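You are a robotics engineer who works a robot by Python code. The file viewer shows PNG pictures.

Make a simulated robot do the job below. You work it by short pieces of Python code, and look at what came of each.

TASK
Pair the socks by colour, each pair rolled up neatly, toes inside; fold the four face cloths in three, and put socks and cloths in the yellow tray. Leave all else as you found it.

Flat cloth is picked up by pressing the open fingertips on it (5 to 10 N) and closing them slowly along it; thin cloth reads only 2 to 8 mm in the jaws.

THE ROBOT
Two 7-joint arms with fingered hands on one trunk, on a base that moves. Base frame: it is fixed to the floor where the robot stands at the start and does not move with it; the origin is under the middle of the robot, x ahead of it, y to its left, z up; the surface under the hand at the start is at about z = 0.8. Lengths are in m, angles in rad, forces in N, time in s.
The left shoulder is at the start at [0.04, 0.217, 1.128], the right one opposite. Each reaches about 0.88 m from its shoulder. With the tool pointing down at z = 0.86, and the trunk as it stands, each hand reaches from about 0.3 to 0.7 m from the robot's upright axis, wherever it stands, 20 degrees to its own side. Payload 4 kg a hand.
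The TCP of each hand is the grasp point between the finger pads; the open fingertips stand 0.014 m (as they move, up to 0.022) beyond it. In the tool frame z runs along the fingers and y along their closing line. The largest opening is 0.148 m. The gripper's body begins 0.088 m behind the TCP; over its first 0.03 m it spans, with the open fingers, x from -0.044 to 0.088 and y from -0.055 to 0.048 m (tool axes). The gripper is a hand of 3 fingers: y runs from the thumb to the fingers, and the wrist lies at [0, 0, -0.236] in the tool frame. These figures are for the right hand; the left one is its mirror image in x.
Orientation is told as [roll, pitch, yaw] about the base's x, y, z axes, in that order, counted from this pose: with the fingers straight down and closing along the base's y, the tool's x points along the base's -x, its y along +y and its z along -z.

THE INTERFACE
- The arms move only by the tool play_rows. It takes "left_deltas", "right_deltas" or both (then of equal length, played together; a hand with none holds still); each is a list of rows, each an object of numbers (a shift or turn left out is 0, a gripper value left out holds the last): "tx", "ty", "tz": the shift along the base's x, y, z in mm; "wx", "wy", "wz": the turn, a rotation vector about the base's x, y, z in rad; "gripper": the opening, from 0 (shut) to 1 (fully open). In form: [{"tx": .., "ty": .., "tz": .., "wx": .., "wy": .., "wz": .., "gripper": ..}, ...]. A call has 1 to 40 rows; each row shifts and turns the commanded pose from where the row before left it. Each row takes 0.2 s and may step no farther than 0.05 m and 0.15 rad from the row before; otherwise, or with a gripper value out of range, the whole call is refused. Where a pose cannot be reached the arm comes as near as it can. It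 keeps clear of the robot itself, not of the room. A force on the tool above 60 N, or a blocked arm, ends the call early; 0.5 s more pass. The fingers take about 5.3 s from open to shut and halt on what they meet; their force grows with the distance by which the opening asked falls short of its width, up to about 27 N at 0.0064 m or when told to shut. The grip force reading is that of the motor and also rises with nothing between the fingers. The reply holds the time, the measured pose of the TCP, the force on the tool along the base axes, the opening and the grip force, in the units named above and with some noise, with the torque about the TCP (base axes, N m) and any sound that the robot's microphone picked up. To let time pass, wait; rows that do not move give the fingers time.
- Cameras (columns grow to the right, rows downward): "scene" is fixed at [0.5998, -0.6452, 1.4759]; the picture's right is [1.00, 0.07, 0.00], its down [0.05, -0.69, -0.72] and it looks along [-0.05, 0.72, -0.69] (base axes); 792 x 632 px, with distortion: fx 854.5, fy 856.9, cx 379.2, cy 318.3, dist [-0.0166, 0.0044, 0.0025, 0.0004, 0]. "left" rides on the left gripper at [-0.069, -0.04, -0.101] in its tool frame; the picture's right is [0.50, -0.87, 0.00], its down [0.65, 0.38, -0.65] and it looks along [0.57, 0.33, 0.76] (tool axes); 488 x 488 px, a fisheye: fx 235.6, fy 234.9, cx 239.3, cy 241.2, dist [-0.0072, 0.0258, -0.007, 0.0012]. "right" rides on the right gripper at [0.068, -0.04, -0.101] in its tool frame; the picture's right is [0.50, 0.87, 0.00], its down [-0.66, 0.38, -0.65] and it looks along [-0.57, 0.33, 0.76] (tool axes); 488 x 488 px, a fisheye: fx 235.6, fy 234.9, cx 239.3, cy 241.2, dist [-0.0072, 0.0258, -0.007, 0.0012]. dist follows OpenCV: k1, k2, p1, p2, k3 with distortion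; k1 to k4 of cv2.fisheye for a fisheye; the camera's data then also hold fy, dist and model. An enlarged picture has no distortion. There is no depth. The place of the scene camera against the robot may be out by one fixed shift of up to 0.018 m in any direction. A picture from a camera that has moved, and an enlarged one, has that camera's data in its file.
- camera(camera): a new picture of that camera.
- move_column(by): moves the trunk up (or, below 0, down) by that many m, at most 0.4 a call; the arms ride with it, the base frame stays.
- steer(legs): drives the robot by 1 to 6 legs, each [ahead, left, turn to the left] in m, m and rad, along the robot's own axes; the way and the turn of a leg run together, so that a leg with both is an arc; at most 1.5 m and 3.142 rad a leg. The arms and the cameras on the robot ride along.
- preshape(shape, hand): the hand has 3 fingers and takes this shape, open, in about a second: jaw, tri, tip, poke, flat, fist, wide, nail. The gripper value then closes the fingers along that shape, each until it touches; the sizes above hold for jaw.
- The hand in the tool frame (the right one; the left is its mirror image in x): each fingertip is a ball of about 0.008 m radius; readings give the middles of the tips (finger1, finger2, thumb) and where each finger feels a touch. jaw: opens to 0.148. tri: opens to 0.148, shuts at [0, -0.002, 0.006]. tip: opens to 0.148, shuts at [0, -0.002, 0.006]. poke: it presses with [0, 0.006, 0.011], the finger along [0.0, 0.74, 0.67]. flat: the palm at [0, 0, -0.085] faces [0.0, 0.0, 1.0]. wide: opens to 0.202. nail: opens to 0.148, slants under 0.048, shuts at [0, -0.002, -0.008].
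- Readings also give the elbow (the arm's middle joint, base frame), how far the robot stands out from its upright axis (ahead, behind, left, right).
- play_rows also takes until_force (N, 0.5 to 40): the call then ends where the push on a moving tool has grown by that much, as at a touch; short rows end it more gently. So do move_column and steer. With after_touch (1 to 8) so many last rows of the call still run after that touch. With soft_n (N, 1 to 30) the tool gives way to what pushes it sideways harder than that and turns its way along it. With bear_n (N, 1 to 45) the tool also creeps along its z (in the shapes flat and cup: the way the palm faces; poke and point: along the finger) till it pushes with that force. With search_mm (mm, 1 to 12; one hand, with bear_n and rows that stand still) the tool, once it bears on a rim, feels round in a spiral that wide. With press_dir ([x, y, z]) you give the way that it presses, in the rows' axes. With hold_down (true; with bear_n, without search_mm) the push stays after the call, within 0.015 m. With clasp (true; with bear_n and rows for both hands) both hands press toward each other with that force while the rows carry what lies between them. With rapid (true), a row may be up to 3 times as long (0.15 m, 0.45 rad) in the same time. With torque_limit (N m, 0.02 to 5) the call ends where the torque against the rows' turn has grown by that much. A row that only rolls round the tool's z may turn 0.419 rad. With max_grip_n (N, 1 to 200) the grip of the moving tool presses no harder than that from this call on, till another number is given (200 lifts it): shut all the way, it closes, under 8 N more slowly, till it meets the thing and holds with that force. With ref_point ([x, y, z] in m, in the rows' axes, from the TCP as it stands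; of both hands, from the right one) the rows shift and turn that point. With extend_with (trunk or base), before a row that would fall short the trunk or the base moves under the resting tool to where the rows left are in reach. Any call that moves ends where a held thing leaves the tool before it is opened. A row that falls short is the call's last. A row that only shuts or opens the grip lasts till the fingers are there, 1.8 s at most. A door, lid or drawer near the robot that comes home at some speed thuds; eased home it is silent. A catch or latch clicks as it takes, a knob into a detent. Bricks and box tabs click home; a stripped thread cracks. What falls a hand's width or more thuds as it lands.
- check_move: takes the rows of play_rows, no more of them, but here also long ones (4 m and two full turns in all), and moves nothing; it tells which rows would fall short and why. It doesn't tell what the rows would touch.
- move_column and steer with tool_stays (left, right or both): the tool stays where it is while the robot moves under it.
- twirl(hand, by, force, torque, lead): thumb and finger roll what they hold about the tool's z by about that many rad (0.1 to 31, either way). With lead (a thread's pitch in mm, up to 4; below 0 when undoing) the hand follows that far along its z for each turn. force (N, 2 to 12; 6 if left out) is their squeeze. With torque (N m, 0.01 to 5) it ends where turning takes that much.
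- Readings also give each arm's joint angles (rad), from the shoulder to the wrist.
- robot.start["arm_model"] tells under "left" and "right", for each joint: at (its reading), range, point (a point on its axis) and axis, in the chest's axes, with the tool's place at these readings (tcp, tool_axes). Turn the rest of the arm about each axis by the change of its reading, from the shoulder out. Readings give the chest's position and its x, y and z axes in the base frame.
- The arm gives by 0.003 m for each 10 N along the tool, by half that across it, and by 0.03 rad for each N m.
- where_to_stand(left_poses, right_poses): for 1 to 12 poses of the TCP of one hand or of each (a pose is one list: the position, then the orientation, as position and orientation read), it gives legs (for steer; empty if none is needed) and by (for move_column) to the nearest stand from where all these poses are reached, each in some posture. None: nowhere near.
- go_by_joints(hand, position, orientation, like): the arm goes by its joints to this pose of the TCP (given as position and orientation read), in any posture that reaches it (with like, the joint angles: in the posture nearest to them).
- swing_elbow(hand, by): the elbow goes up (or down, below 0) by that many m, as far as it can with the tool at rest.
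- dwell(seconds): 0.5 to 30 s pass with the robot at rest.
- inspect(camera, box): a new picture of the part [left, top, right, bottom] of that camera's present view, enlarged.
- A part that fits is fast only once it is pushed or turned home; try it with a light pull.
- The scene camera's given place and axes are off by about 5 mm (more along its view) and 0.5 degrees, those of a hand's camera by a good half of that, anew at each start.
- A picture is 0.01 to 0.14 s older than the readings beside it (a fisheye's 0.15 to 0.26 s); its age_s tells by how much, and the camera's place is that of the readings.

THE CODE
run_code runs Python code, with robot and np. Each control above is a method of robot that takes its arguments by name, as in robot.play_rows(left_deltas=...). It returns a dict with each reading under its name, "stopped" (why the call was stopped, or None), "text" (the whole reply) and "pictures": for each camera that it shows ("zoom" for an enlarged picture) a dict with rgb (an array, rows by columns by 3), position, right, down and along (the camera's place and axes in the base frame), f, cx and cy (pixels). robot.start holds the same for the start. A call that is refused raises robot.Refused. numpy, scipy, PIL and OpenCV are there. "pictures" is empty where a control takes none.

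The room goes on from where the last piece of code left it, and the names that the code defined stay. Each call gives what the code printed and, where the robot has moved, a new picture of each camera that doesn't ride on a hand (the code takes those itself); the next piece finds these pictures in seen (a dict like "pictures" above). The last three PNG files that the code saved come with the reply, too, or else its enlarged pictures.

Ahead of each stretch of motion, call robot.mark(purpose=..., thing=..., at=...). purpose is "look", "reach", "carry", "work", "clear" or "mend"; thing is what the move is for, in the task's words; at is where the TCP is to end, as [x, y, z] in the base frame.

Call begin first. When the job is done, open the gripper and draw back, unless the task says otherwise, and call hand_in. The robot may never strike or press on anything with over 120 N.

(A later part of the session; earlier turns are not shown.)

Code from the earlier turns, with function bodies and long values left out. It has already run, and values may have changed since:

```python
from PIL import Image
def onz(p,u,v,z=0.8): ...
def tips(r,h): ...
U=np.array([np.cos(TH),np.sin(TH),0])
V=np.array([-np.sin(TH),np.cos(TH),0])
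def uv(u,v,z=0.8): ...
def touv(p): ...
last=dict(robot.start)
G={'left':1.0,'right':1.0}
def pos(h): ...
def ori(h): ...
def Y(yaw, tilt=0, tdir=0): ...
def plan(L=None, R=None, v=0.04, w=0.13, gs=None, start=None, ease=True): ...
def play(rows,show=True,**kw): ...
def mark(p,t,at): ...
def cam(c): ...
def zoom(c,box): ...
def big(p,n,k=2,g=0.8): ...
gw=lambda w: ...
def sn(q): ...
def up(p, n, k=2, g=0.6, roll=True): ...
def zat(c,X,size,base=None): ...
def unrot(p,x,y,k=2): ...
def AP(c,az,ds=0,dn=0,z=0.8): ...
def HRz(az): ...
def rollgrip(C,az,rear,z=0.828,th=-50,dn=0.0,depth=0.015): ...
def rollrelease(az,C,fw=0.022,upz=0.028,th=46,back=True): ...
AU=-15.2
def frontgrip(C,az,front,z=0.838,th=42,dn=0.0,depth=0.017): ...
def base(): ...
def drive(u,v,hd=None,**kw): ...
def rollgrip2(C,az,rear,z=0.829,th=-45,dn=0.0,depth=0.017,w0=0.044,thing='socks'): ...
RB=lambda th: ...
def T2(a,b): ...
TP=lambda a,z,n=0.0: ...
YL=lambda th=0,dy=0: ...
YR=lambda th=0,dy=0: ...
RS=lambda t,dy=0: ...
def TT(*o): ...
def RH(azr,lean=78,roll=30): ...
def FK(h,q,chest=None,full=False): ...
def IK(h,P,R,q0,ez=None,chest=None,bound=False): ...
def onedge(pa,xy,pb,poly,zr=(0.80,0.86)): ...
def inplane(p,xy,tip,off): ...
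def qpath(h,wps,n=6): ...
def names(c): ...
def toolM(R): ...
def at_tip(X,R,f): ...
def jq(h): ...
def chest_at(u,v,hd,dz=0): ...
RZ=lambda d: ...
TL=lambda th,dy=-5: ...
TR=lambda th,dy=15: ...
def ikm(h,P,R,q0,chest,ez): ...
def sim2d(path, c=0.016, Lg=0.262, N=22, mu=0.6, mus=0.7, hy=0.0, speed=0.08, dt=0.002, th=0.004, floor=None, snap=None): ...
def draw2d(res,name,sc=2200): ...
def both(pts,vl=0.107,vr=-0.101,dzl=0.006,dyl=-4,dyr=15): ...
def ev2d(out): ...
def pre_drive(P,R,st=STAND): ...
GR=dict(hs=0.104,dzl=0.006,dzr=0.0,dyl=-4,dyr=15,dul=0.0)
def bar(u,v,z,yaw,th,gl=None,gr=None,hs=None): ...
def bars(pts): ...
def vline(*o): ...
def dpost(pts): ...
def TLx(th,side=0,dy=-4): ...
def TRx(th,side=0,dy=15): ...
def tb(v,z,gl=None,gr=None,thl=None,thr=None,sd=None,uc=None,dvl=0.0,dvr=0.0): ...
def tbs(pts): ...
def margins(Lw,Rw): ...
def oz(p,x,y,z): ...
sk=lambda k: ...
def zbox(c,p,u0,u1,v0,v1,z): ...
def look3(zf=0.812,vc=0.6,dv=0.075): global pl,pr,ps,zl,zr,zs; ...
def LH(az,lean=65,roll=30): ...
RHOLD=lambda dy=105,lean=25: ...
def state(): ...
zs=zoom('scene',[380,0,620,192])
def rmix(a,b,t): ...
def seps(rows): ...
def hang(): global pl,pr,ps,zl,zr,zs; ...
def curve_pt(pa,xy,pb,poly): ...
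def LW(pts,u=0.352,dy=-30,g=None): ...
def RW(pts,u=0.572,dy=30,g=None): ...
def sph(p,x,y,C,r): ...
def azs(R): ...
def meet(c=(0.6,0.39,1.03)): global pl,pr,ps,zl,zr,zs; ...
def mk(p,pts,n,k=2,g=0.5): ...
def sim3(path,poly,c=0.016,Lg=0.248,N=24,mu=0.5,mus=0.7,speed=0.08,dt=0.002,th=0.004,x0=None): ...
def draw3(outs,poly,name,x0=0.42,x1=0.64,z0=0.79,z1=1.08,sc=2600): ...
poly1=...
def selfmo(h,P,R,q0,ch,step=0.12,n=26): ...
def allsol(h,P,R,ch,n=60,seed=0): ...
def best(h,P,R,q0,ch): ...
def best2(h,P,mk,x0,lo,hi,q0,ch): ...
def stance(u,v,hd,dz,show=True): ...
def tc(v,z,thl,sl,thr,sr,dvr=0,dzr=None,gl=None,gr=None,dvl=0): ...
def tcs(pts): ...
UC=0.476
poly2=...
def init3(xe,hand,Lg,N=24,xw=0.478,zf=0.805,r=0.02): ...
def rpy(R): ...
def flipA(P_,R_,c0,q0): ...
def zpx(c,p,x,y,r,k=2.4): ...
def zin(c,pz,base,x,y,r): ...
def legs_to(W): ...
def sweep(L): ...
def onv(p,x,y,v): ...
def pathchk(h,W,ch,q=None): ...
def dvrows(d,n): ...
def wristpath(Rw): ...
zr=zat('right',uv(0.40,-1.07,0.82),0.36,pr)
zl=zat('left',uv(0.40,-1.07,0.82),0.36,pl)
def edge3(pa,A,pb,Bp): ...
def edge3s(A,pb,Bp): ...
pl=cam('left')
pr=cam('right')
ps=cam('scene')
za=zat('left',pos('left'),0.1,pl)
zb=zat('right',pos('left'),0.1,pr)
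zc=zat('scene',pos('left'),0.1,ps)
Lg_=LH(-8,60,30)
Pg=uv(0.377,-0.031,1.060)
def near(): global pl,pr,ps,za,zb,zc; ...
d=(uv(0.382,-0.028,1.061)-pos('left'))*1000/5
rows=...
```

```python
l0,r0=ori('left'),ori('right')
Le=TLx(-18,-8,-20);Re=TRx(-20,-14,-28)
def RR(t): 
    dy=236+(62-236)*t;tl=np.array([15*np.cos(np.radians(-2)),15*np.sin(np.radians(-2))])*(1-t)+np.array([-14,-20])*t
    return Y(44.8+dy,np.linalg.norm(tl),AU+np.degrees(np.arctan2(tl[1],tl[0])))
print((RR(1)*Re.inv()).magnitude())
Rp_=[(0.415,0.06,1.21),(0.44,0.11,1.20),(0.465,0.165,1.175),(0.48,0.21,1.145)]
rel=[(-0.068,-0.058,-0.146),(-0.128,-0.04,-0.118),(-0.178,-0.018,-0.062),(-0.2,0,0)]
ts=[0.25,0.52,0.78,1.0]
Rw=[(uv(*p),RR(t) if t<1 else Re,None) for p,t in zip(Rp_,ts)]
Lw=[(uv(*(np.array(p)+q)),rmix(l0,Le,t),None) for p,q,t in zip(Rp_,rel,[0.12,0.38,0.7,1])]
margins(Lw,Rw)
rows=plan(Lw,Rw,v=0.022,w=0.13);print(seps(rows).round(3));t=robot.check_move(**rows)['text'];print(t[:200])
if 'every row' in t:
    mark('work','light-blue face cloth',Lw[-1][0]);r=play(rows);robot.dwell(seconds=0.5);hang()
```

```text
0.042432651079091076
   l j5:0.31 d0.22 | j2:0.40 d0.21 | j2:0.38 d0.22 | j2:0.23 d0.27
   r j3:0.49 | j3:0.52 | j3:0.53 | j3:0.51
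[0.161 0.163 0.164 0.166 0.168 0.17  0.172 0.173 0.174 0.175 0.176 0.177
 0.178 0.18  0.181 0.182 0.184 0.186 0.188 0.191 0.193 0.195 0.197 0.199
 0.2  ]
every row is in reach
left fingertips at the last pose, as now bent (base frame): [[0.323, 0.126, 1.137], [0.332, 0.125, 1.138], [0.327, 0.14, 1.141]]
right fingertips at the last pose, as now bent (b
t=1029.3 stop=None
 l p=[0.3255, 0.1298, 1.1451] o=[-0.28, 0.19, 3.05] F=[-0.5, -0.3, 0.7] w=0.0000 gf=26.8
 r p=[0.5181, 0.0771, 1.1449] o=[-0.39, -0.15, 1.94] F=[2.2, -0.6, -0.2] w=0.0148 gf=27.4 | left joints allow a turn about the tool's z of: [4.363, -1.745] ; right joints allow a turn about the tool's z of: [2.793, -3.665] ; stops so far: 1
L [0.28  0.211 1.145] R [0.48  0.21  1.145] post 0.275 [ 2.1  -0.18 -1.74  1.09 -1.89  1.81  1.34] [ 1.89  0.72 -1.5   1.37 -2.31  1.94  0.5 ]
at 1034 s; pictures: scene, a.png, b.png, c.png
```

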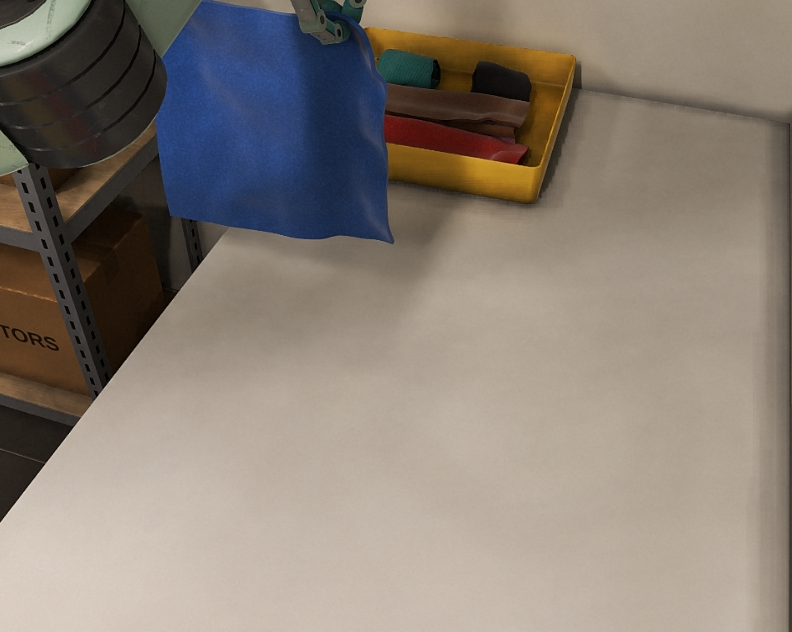

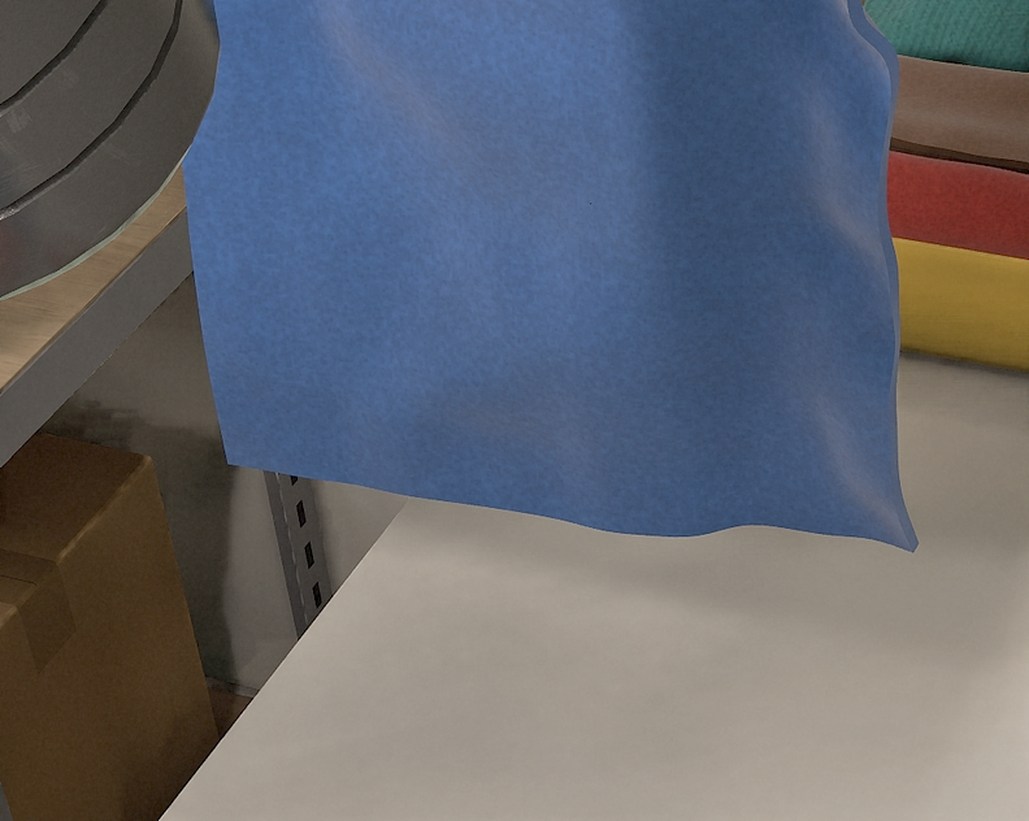

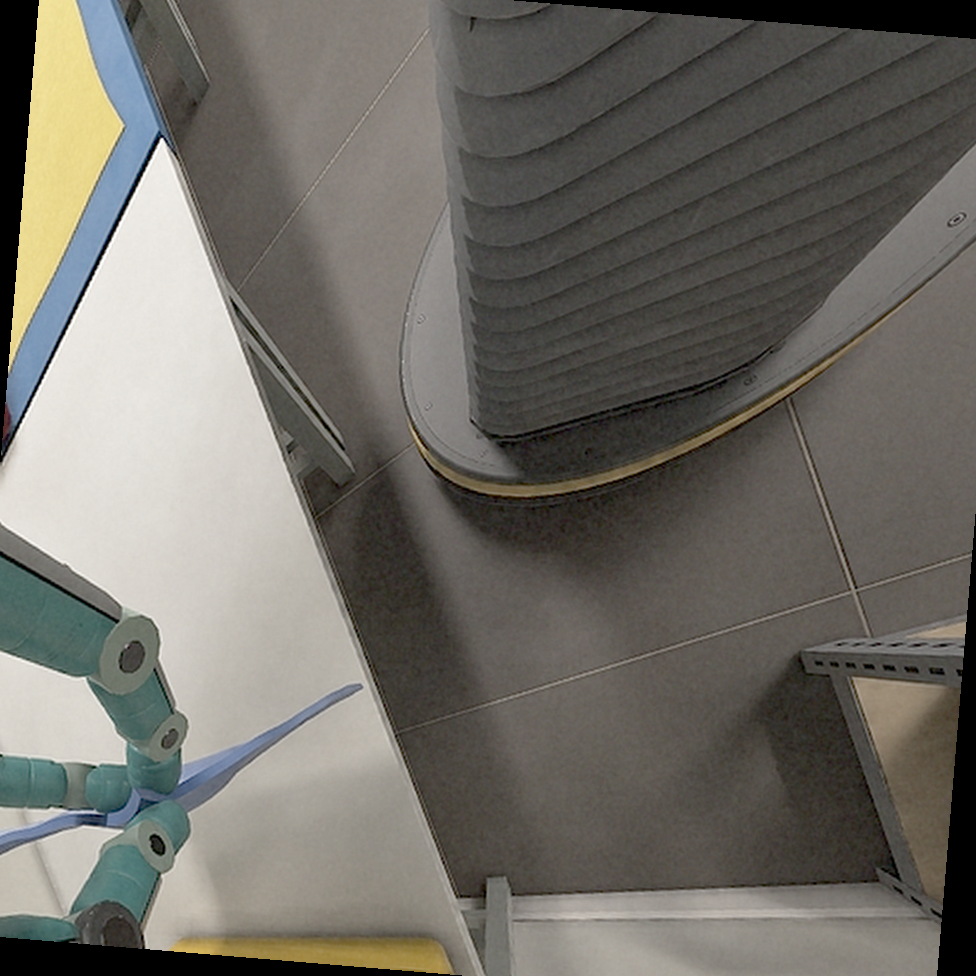

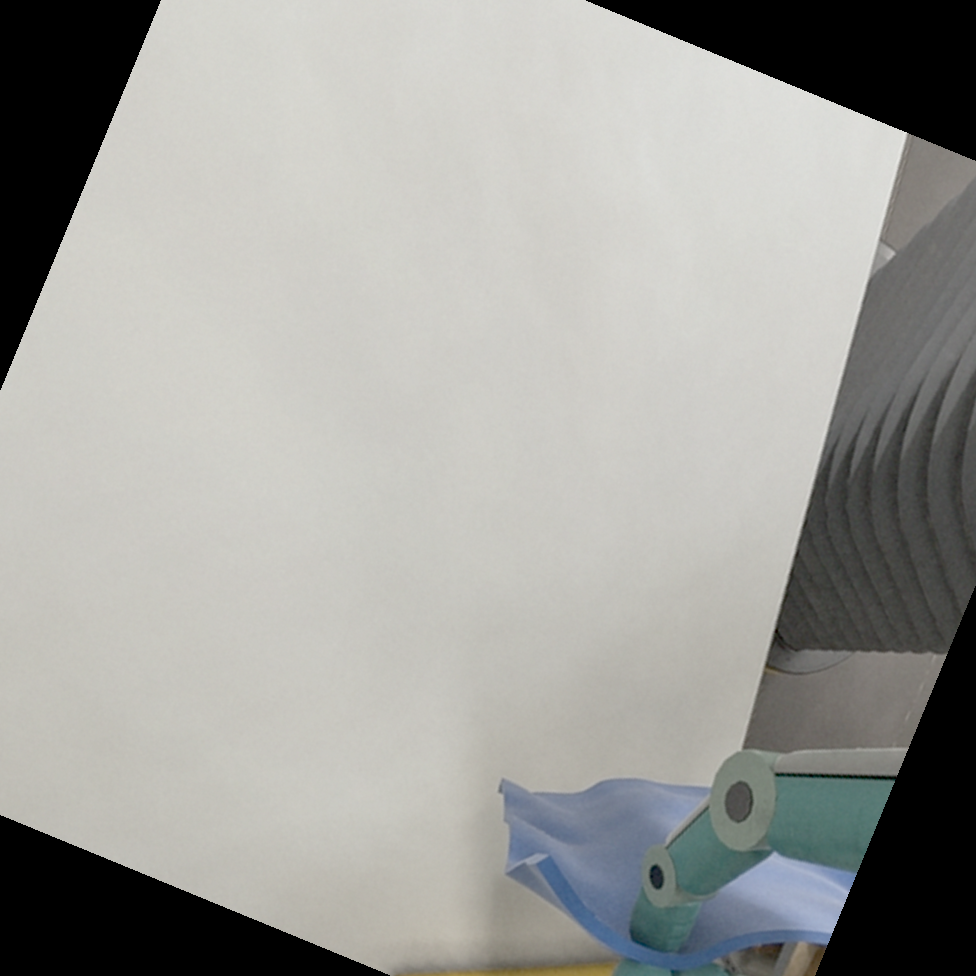

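```python
BL=TT((zs,227/1.3,463/1.3),(zl,361,687))
BR=TT((zs,915/1.3,549/1.3),(zr,500,785))
for x,y in((320,479),(450,503),(560,519),(670,537),(750,525),(850,536)):
    print(touv(onz(zs,x/1.3,y/1.3,(BL[2]+BR[2])/2)).round(3))
z=zoom('scene',[130,0,450,255]);big(z,'a.png',1.4,0.6)
up(zat('left',(pos('left')+pos('right'))/2,0.3,pl),'b.png',g=0.5);up(zat('right',(pos('left')+pos('right'))/2,0.3,pr),'c.png',g=0.5)
```

```text
[0.2623 0.1985 0.8848] [0.0019 0.0019] d 0.261
[0.5248 0.226  0.8872] [0.0002 0.0002] d 0.356
[0.3   0.198 0.886]
[0.353 0.2   0.886]
[0.396 0.204 0.886]
[0.438 0.206 0.886]
[0.463 0.222 0.886]
[0.5   0.227 0.886]
at 1034 s; pictures: a.png, b.png, c.png
```

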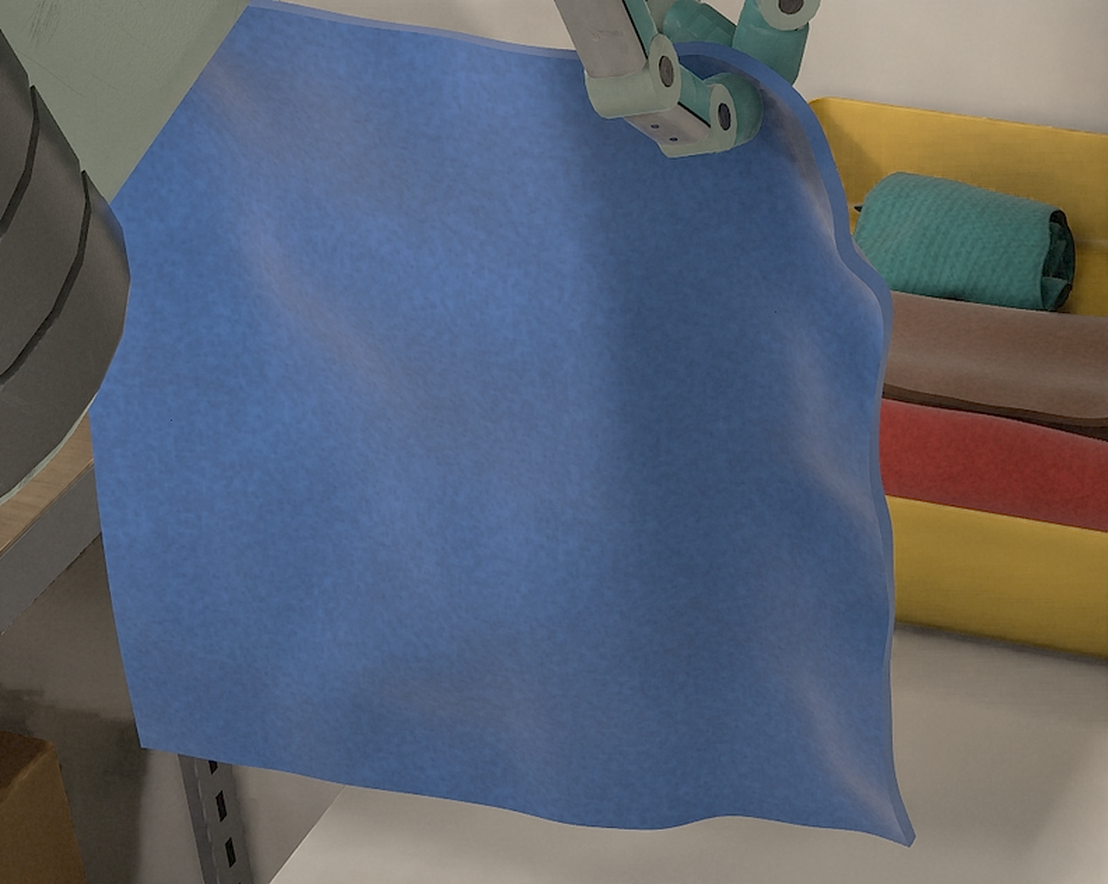

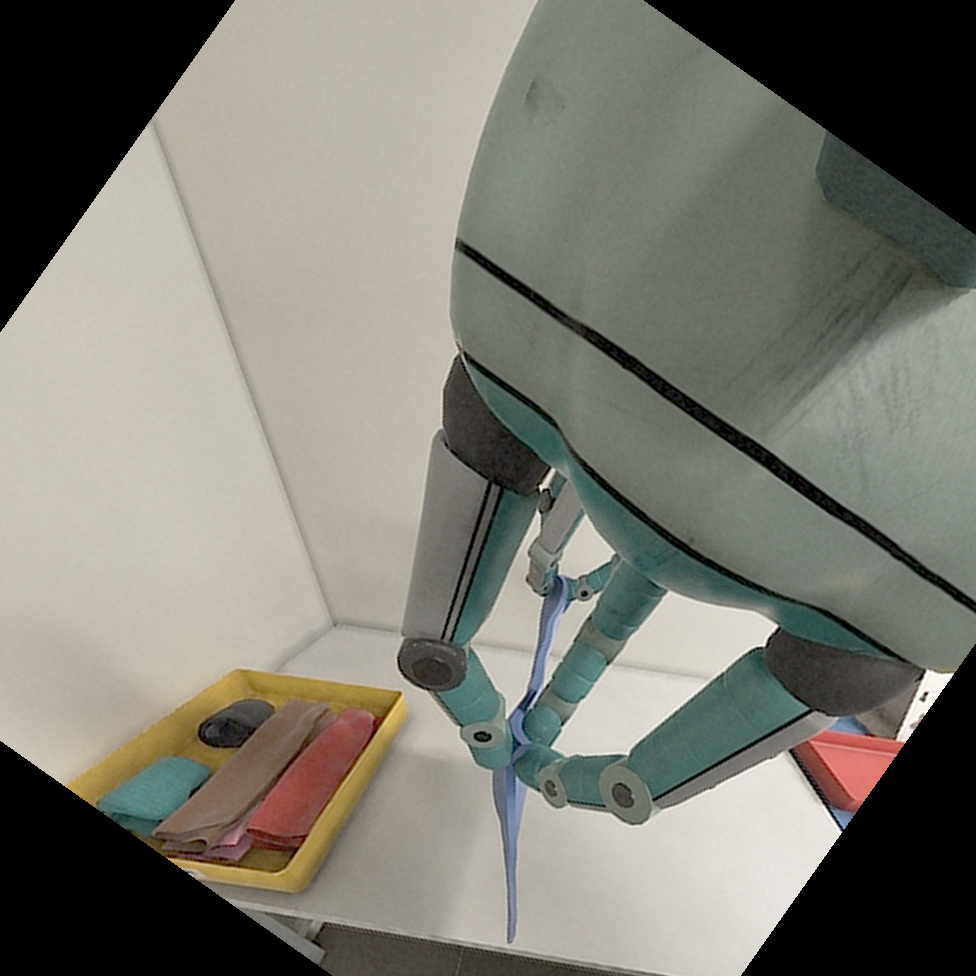

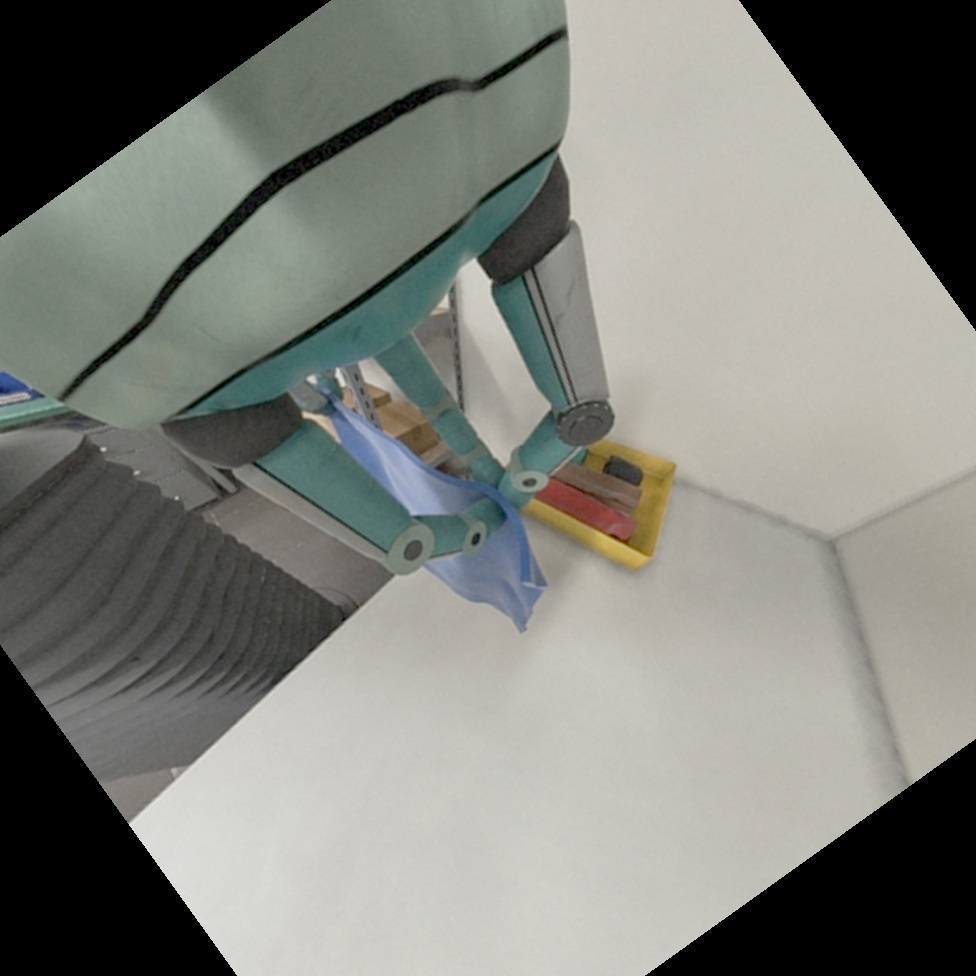

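```python
L=legs_to([(0.004,0.032,62.5)]);print(sweep(L)[:,0].min())
mark('carry','light-blue face cloth',uv(0.38,0.46,1.145))
r=drive(0.004,0.032,62.5);robot.dwell(seconds=0.6)
state();pl=cam('left');pr=cam('right');ps=cam('scene')
zl=zbox('left',pl,0.30,0.42,0.46,0.62,0.82);zr=zbox('right',pr,0.52,0.64,0.46,0.62,0.82);zs=zat('scene',uv(0.47,0.5,0.88),0.3,ps)
big(zs,'a.png',1.3,0.6);up(zl,'b.png',g=0.5);up(zr,'c.png',g=0.5)
```

```text
0.13065959589712495
t=1036.9 stop=None
 l p=[0.4836, 0.3451, 1.1455] o=[-0.28, 0.19, 3.04] F=[-0.6, 0.1, 0.6] w=0.0000 gf=27.0
 r p=[0.6757, 0.2905, 1.1451] o=[-0.39, -0.15, 1.93] F=[3.0, -0.7, -0.2] w=0.0148 gf=27.1 | stops so far: 1
base [0.0094 0.0347 0.    ] 62.23983498024058 [0.68, 0.28, 0.28, 0.51]
L [0.376 0.46  1.146] R [0.576 0.458 1.145] post 0.124 [ 2.1  -0.18 -1.74  1.1  -1.89  1.81  1.35] [ 1.89  0.72 -1.5   1.37 -2.31  1.94  0.5 ]
at 1041 s; pictures: scene, a.png, b.png, c.png
```

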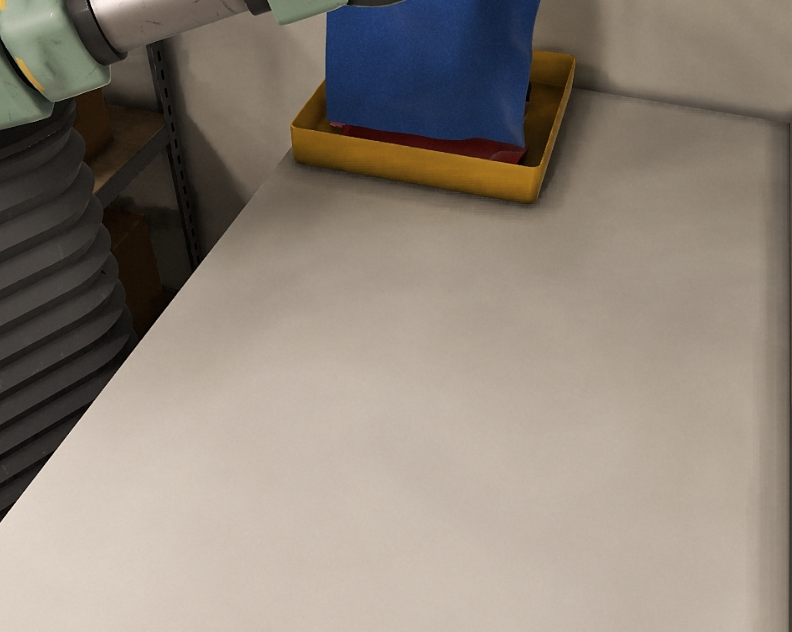

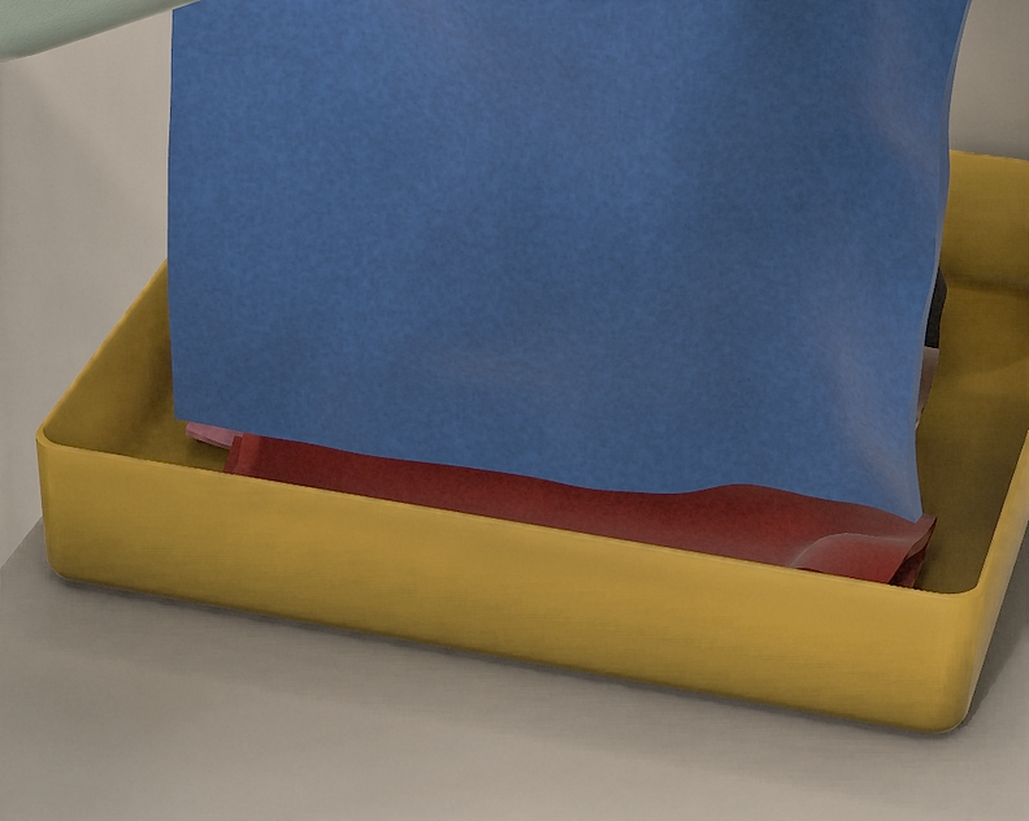

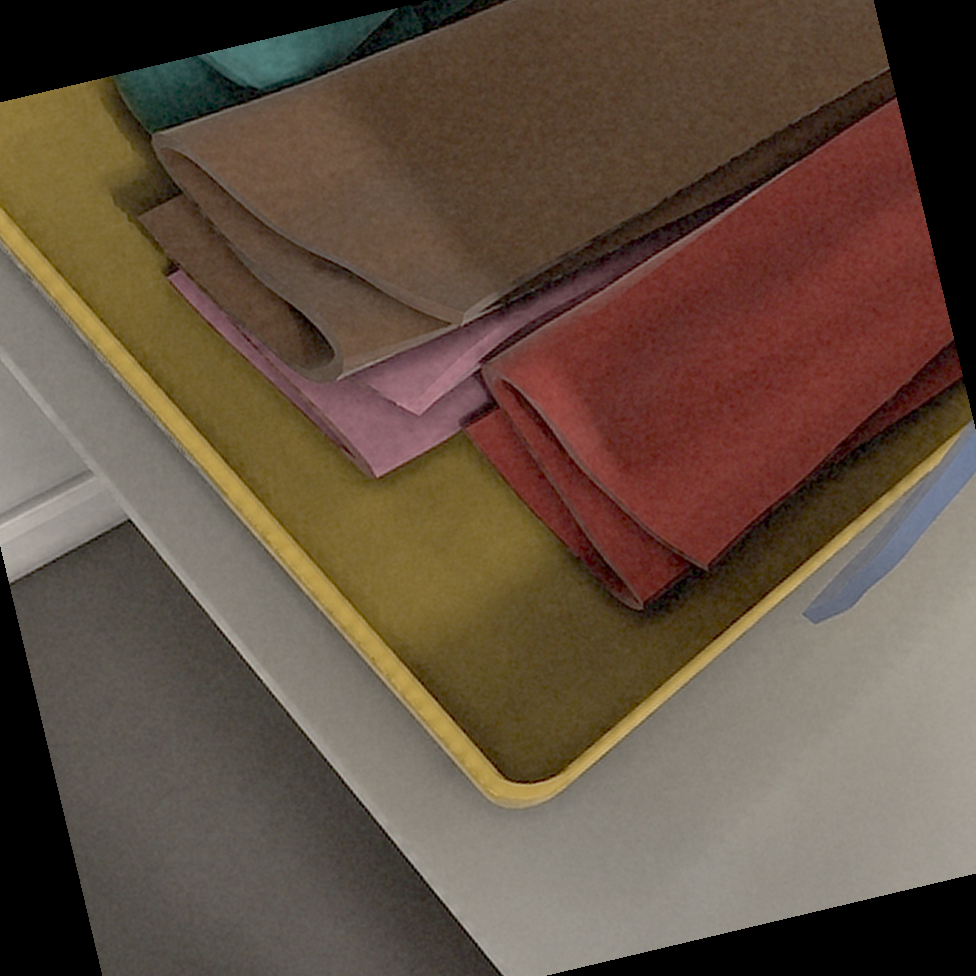

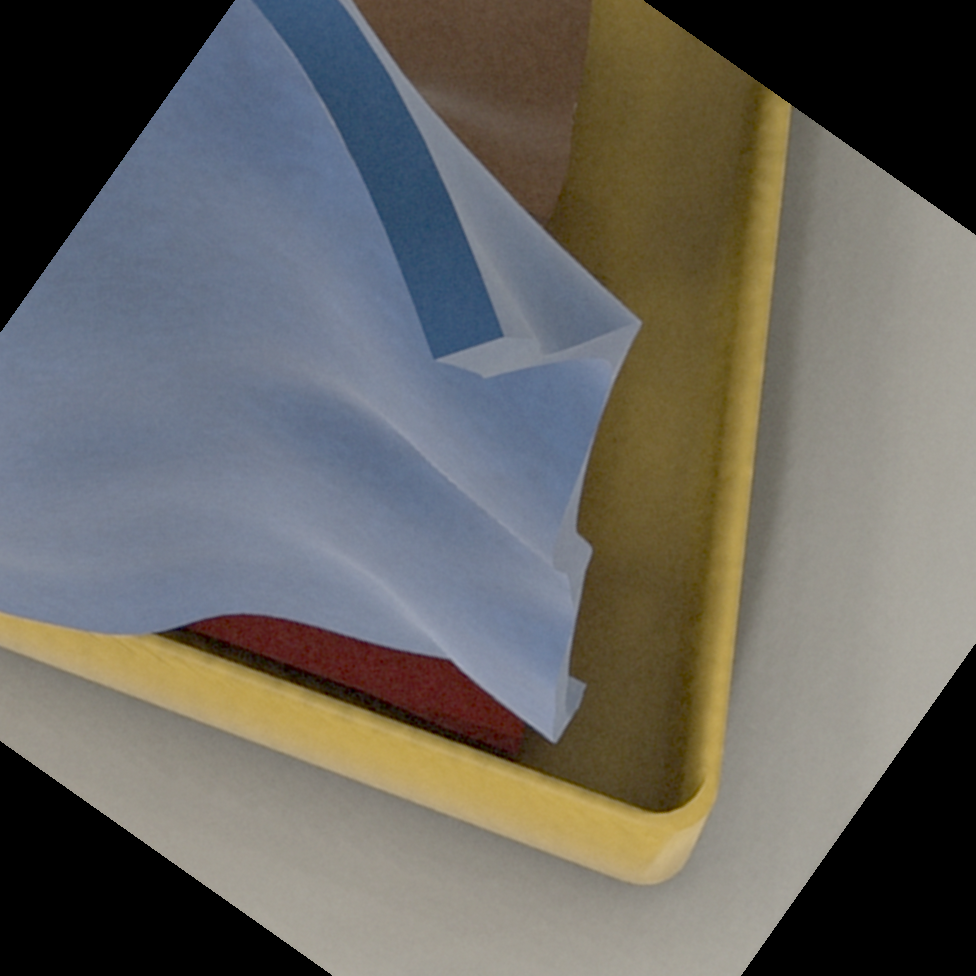

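```python
print(UC,GR)
state()
```

```text
0.476 {'hs': 0.098, 'dzl': 0, 'dzr': -0.025, 'dyl': -20, 'dyr': 15, 'dul': 0.0}
L [0.376 0.46  1.146] R [0.576 0.458 1.145] post 0.124 [ 2.1  -0.18 -1.74  1.1  -1.89  1.81  1.35] [ 1.89  0.72 -1.5   1.37 -2.31  1.94  0.5 ]
at 1041 s; pictures: none, as the robot has not moved
```

```python
hang()
ps=cam('scene');Image.fromarray(ps['rgb']).save('c.png')
print(poly1,poly2)
```

```text
L [0.376 0.46  1.146] R [0.576 0.458 1.145] post 0.124 [ 2.1  -0.18 -1.74  1.1  -1.89  1.81  1.35] [ 1.89  0.72 -1.5   1.37 -2.31  1.94  0.5 ]
[(0.3, 0.8), (0.462, 0.8), (0.462, 0.858), (0.471, 0.858), (0.474, 0.803), (0.563, 0.803), (0.565, 0.81), (0.585, 0.822), (0.59, 0.845), (0.7, 0.85)] [(0.3, 0.8), (0.462, 0.8), (0.462, 0.858), (0.471, 0.858), (0.474, 0.803), (0.56, 0.803), (0.57, 0.806), (0.575, 0.815), (0.585, 0.822), (0.59, 0.845), (0.7, 0.85)]
at 1041 s; pictures: a.png, b.png, c.png
```

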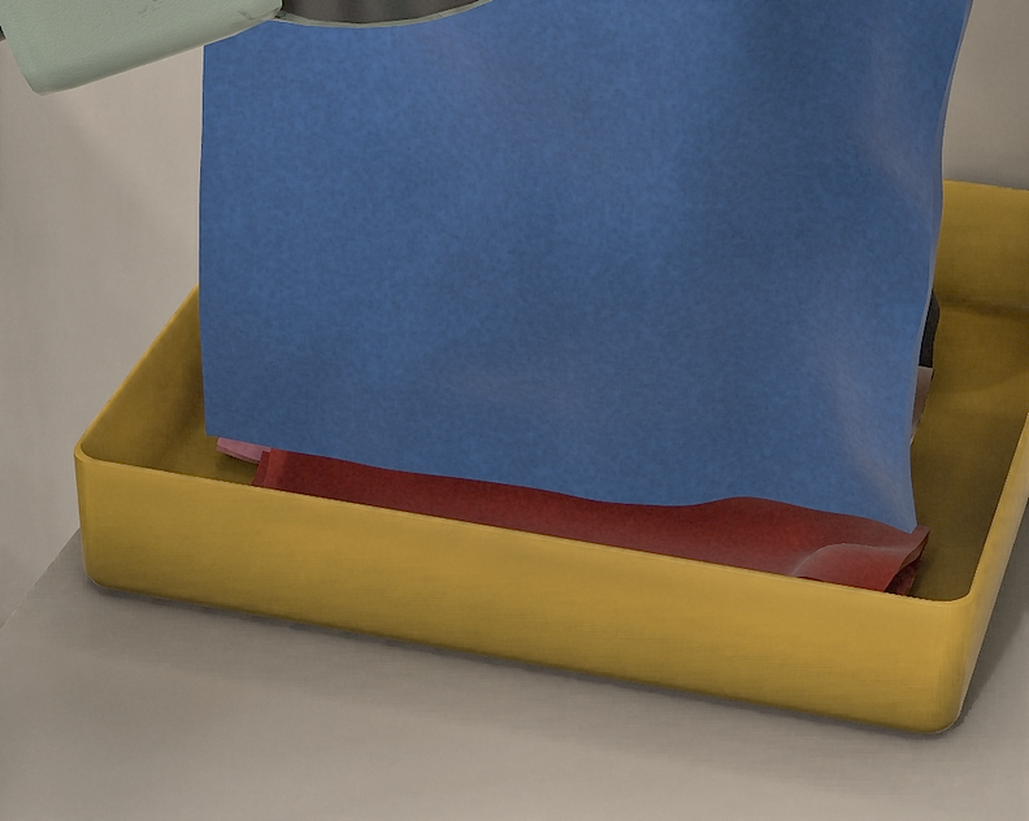

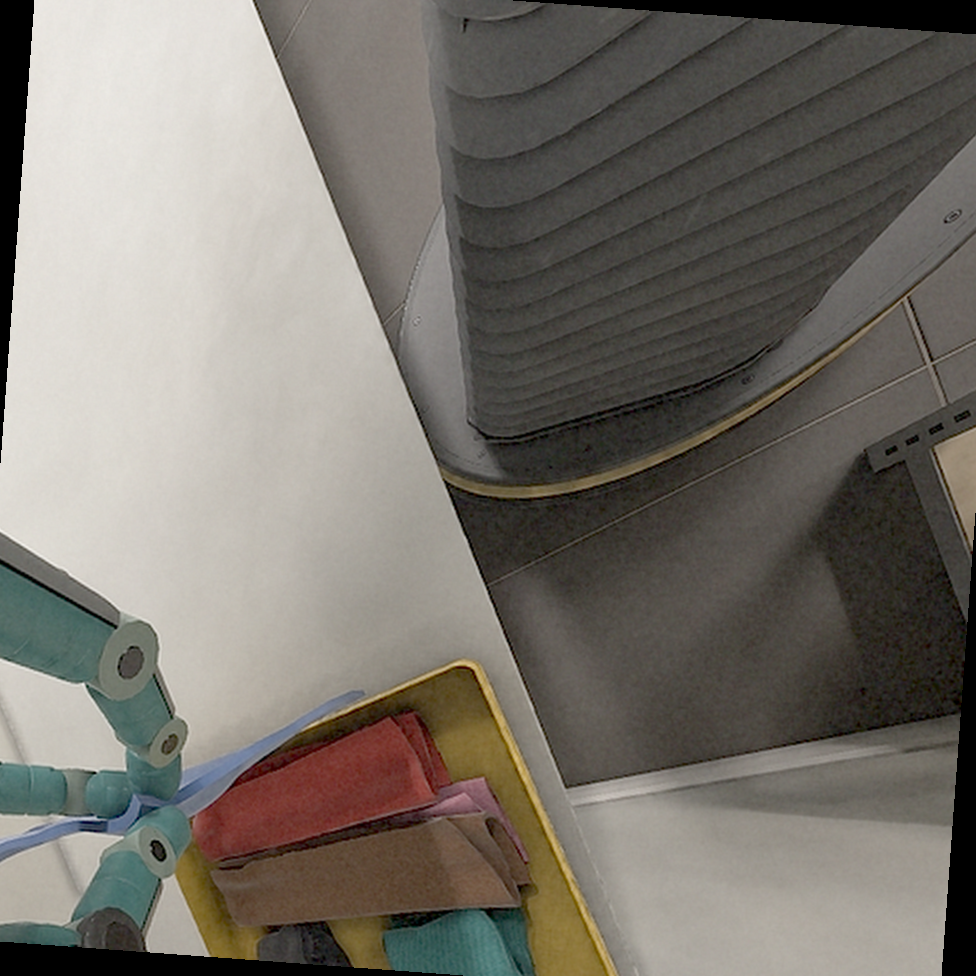

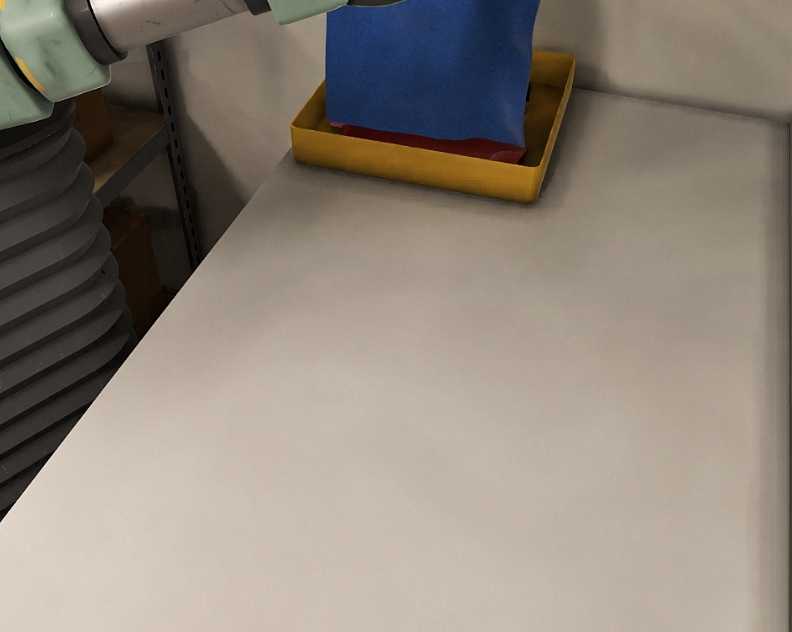

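```python
def axes(Rm):
    M=toolM(Rm);return {n:np.round([M[:,i]@U,M[:,i]@V,M[2,i]],2) for i,n in enumerate('xyz')}
print(axes(TLx(-18,-8,-20)));print(axes(TRx(-20,-14,-28)))
print(tips(last,'left'),tips(last,'right'))
```

```text
{'x': array([0.97, 0.17, 0.19]), 'y': array([ 0.21, -0.94, -0.28]), 'z': array([ 0.13,  0.31, -0.94])}
{'x': array([ 0.58, -0.8 , -0.15]), 'y': array([-0.78, -0.5 , -0.38]), 'z': array([ 0.23,  0.34, -0.91])}
[[0.48136963 0.34141381 1.13804833]
 [0.49131919 0.34014048 1.13779369]
 [0.48590051 0.35501634 1.14173916]] [[0.6764094  0.28271504 1.13890879]
 [0.67303174 0.29652653 1.14574137]
 [0.68314289 0.29379589 1.14593693]]
at 1041 s; pictures: none, as the robot has not moved
```

```python
UC=0.460; GR.update(hs=0.103,dzr=0,dyl=-20,dyr=-28)
polyL=[(0.3,0.8),(0.458,0.8),(0.458,0.858),(0.465,0.858),(0.468,0.803),(0.479,0.803),(0.481,0.824),(0.50,0.830),(0.53,0.833),(0.56,0.839),(0.575,0.836),(0.588,0.836),(0.594,0.846),(0.7,0.85)]
polyR=[(0.3,0.8),(0.462,0.8),(0.462,0.858),(0.469,0.858),(0.472,0.803),(0.479,0.803),(0.481,0.822),(0.50,0.827),(0.53,0.827),(0.56,0.827),(0.58,0.825),(0.585,0.830),(0.59,0.845),(0.7,0.85)]
def mkpath(dv=0,dz=0):
    return [(0.558+dv,1.115,-18),(0.566+dv,1.103+dz,-18),(0.549+dv,1.090+dz,-18),(0.510+dv,1.078+dz,-18),(0.475+dv,1.057+dz,-18),(0.458+dv,1.033+dz,-18),(0.455+dv,1.013+dz,-18),
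     (0.484+dv,0.999+dz,-14),(0.534+dv,0.970+dz,-10),(0.563+dv,0.933+dz,-10),(0.564+dv,0.917+dz,-14),(0.541+dv,0.900+dz,-25),(0.520+dv,0.884+dz,-32),(0.505+dv,0.874+dz,-35)]
outs=[sim3(mkpath(),polyL,c=0.017,Lg=0.259),sim3(mkpath(),polyR,c=0.017,Lg=0.259)]
draw3(outs[:1],polyL,'a.png',z1=1.13);draw3(outs[1:],polyR,'b.png',z1=1.13)
Image.fromarray(np.hstack([np.array(Image.open('a.png')),np.array(Image.open('b.png'))])).save('a.png')
import os;os.remove('b.png')
```

```text
at 1041 s; pictures: a.png
```

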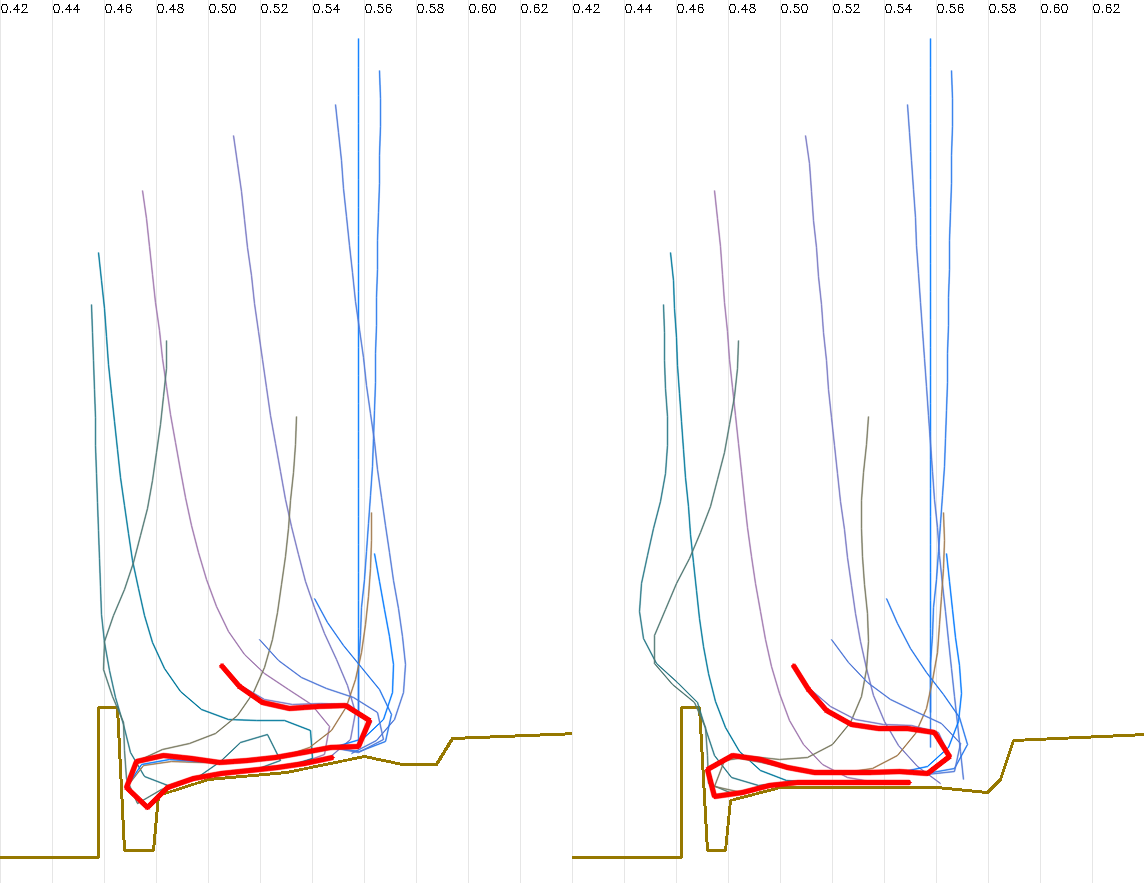

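```python
def mk2(dz1,dz2,dv=0):
    return [(0.562+dv,1.094+dz1,-18),(0.570+dv,1.072+dz1,-18),(0.553+dv,1.054+dz1,-18),(0.514+dv,1.040+dz1,-18),(0.479+dv,1.019+(dz1*2+dz2)/3,-18),(0.464+dv,0.995+(dz1+2*dz2)/3,-18),(0.463+dv,0.977+dz2,-18),
     (0.488+dv,0.966+dz2,-14),(0.538+dv,0.938+dz2,-10),(0.567+dv,0.902+dz2,-10),(0.568+dv,0.887+dz2,-14),(0.545+dv,0.870+dz2,-25),(0.522+dv,0.852+dz2,-32),(0.505+dv,0.842+dz2,-35)]
ims=[]
for poly,a in((polyL,(0.047,0.036)),(polyR,(0.037,0.033))):
    outs=[sim3(mk2(*a),poly,c=c_,Lg=0.259,mu=m_,speed=0.055) for c_,m_ in((0.017,0.7),(0.020,0.7))]
    draw3(outs,poly,'a.png',z1=1.0,sc=2200);ims.append(np.array(Image.open('a.png')))
Image.fromarray(np.vstack(ims)).save('a.png')
```

```text
at 1041 s; pictures: a.png
```

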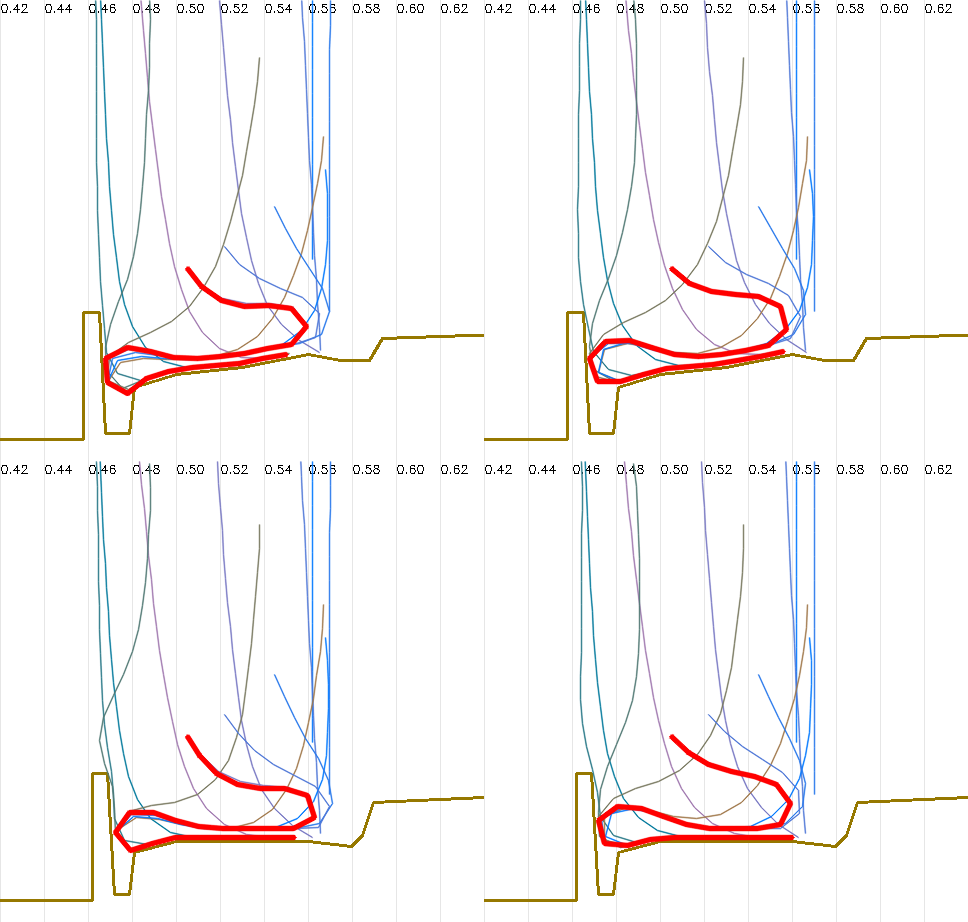

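```python
pts0=[(0.566,1.135,-18,-8,-20,-14,-0.006,-0.004,None,None,0.006)]
st1=[(0.574,1.117,-18,-8,-20,-14,-0.008,-0.006,None,None,0.008),(0.557,1.099,-18,-8,-20,-14,-0.008,-0.006,None,None,0.008),(0.518,1.085,-18,-8,-20,-14,-0.005,-0.006,None,None,0.005),(0.483,1.062,-18,-8,-20,-14,0,-0.005,None,None,0.002),(0.468,1.034,-18,-8,-20,-14,0.002,-0.004),(0.467,1.013,-18,-8,-20,-14,0.002,-0.003)]
st2=[(0.492,1.002,-14,-8,-16,-14,0.002,-0.003),(0.542,0.974,-10,-8,-12,-14,0.002,-0.003),(0.571,0.938,-10,-8,-12,-14,0.002,-0.003),(0.572,0.923,-14,-8,-16,-14,0.002,-0.003)]
st3=[(0.549,0.906,-25,-8,-25,-14,0,-0.003),(0.526,0.888,-30,-8,-30,-14,0,-0.003),(0.507,0.878,-32,-8,-32,-14,0,-0.003)]
Lw,Rw=tcs(pts0+st1+st2+st3);margins(Lw,Rw)
Lw,Rw=tcs(pts0);rows=plan(Lw,Rw,v=0.014);print(len(rows['left_deltas']),robot.check_move(**rows)['text'][:200])
mark('carry','blue face cloth',Lw[-1][0]);play(rows);look3(0.83,0.54)
```

```text
l j2:0.27 d0.11 | j2:0.28 d0.11 | j2:0.31 d0.10 | j2:0.33 d0.10 | j2:0.32 d0.10 | j2:0.32 d0.10 | j2:0.32 d0.10 | j2:0.34 d0.09 | j2:0.34 d0.09 | j2:0.31 d0.10 | j2:0.32 d0.09 | j2:0.31 d0.10 | j2:0.29 d0.10 | j2:0.25 d0.11
   r j3:0.43 | j3:0.40 | j3:0.41 | j3:0.48 | j3:0.50 | j3:0.49 | j3:0.48 | j3:0.47 | j3:0.40 | j3:0.39 | j3:0.39 | j3:0.40 | j3:0.39 | j3:0.39
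10 every row is in reach
left fingertips at the last pose, as now bent (base frame): [[0.492, 0.455, 1.127], [0.501, 0.454, 1.128], [0.496, 0.469, 1.131]]
right fingertips at the last pose, as now bent (
t=1044.8 stop=None
 l p=[0.494, 0.4583, 1.1346] o=[-0.28, 0.19, 3.04] F=[0.7, 0.4, -0.3] w=0.0000 gf=27.0
 r p=[0.6897, 0.3933, 1.1305] o=[-0.39, -0.15, 1.94] F=[1.8, -0.3, -0.1] w=0.0148 gf=26.6 | left joints allow a turn about the tool's z of: [4.014, -2.094] ; right joints allow a turn about the tool's z of: [2.793, -3.491] ; stops so far: 1
L [0.357 0.572 1.135] R [0.562 0.56  1.13 ] post 0.108 [ 2.01 -0.13 -1.82  0.83 -1.88  1.77  1.06] [ 1.84  0.41 -1.5   0.89 -2.3   1.82  0.38]
at 1046 s; pictures: scene, a.png, b.png, c.png
```

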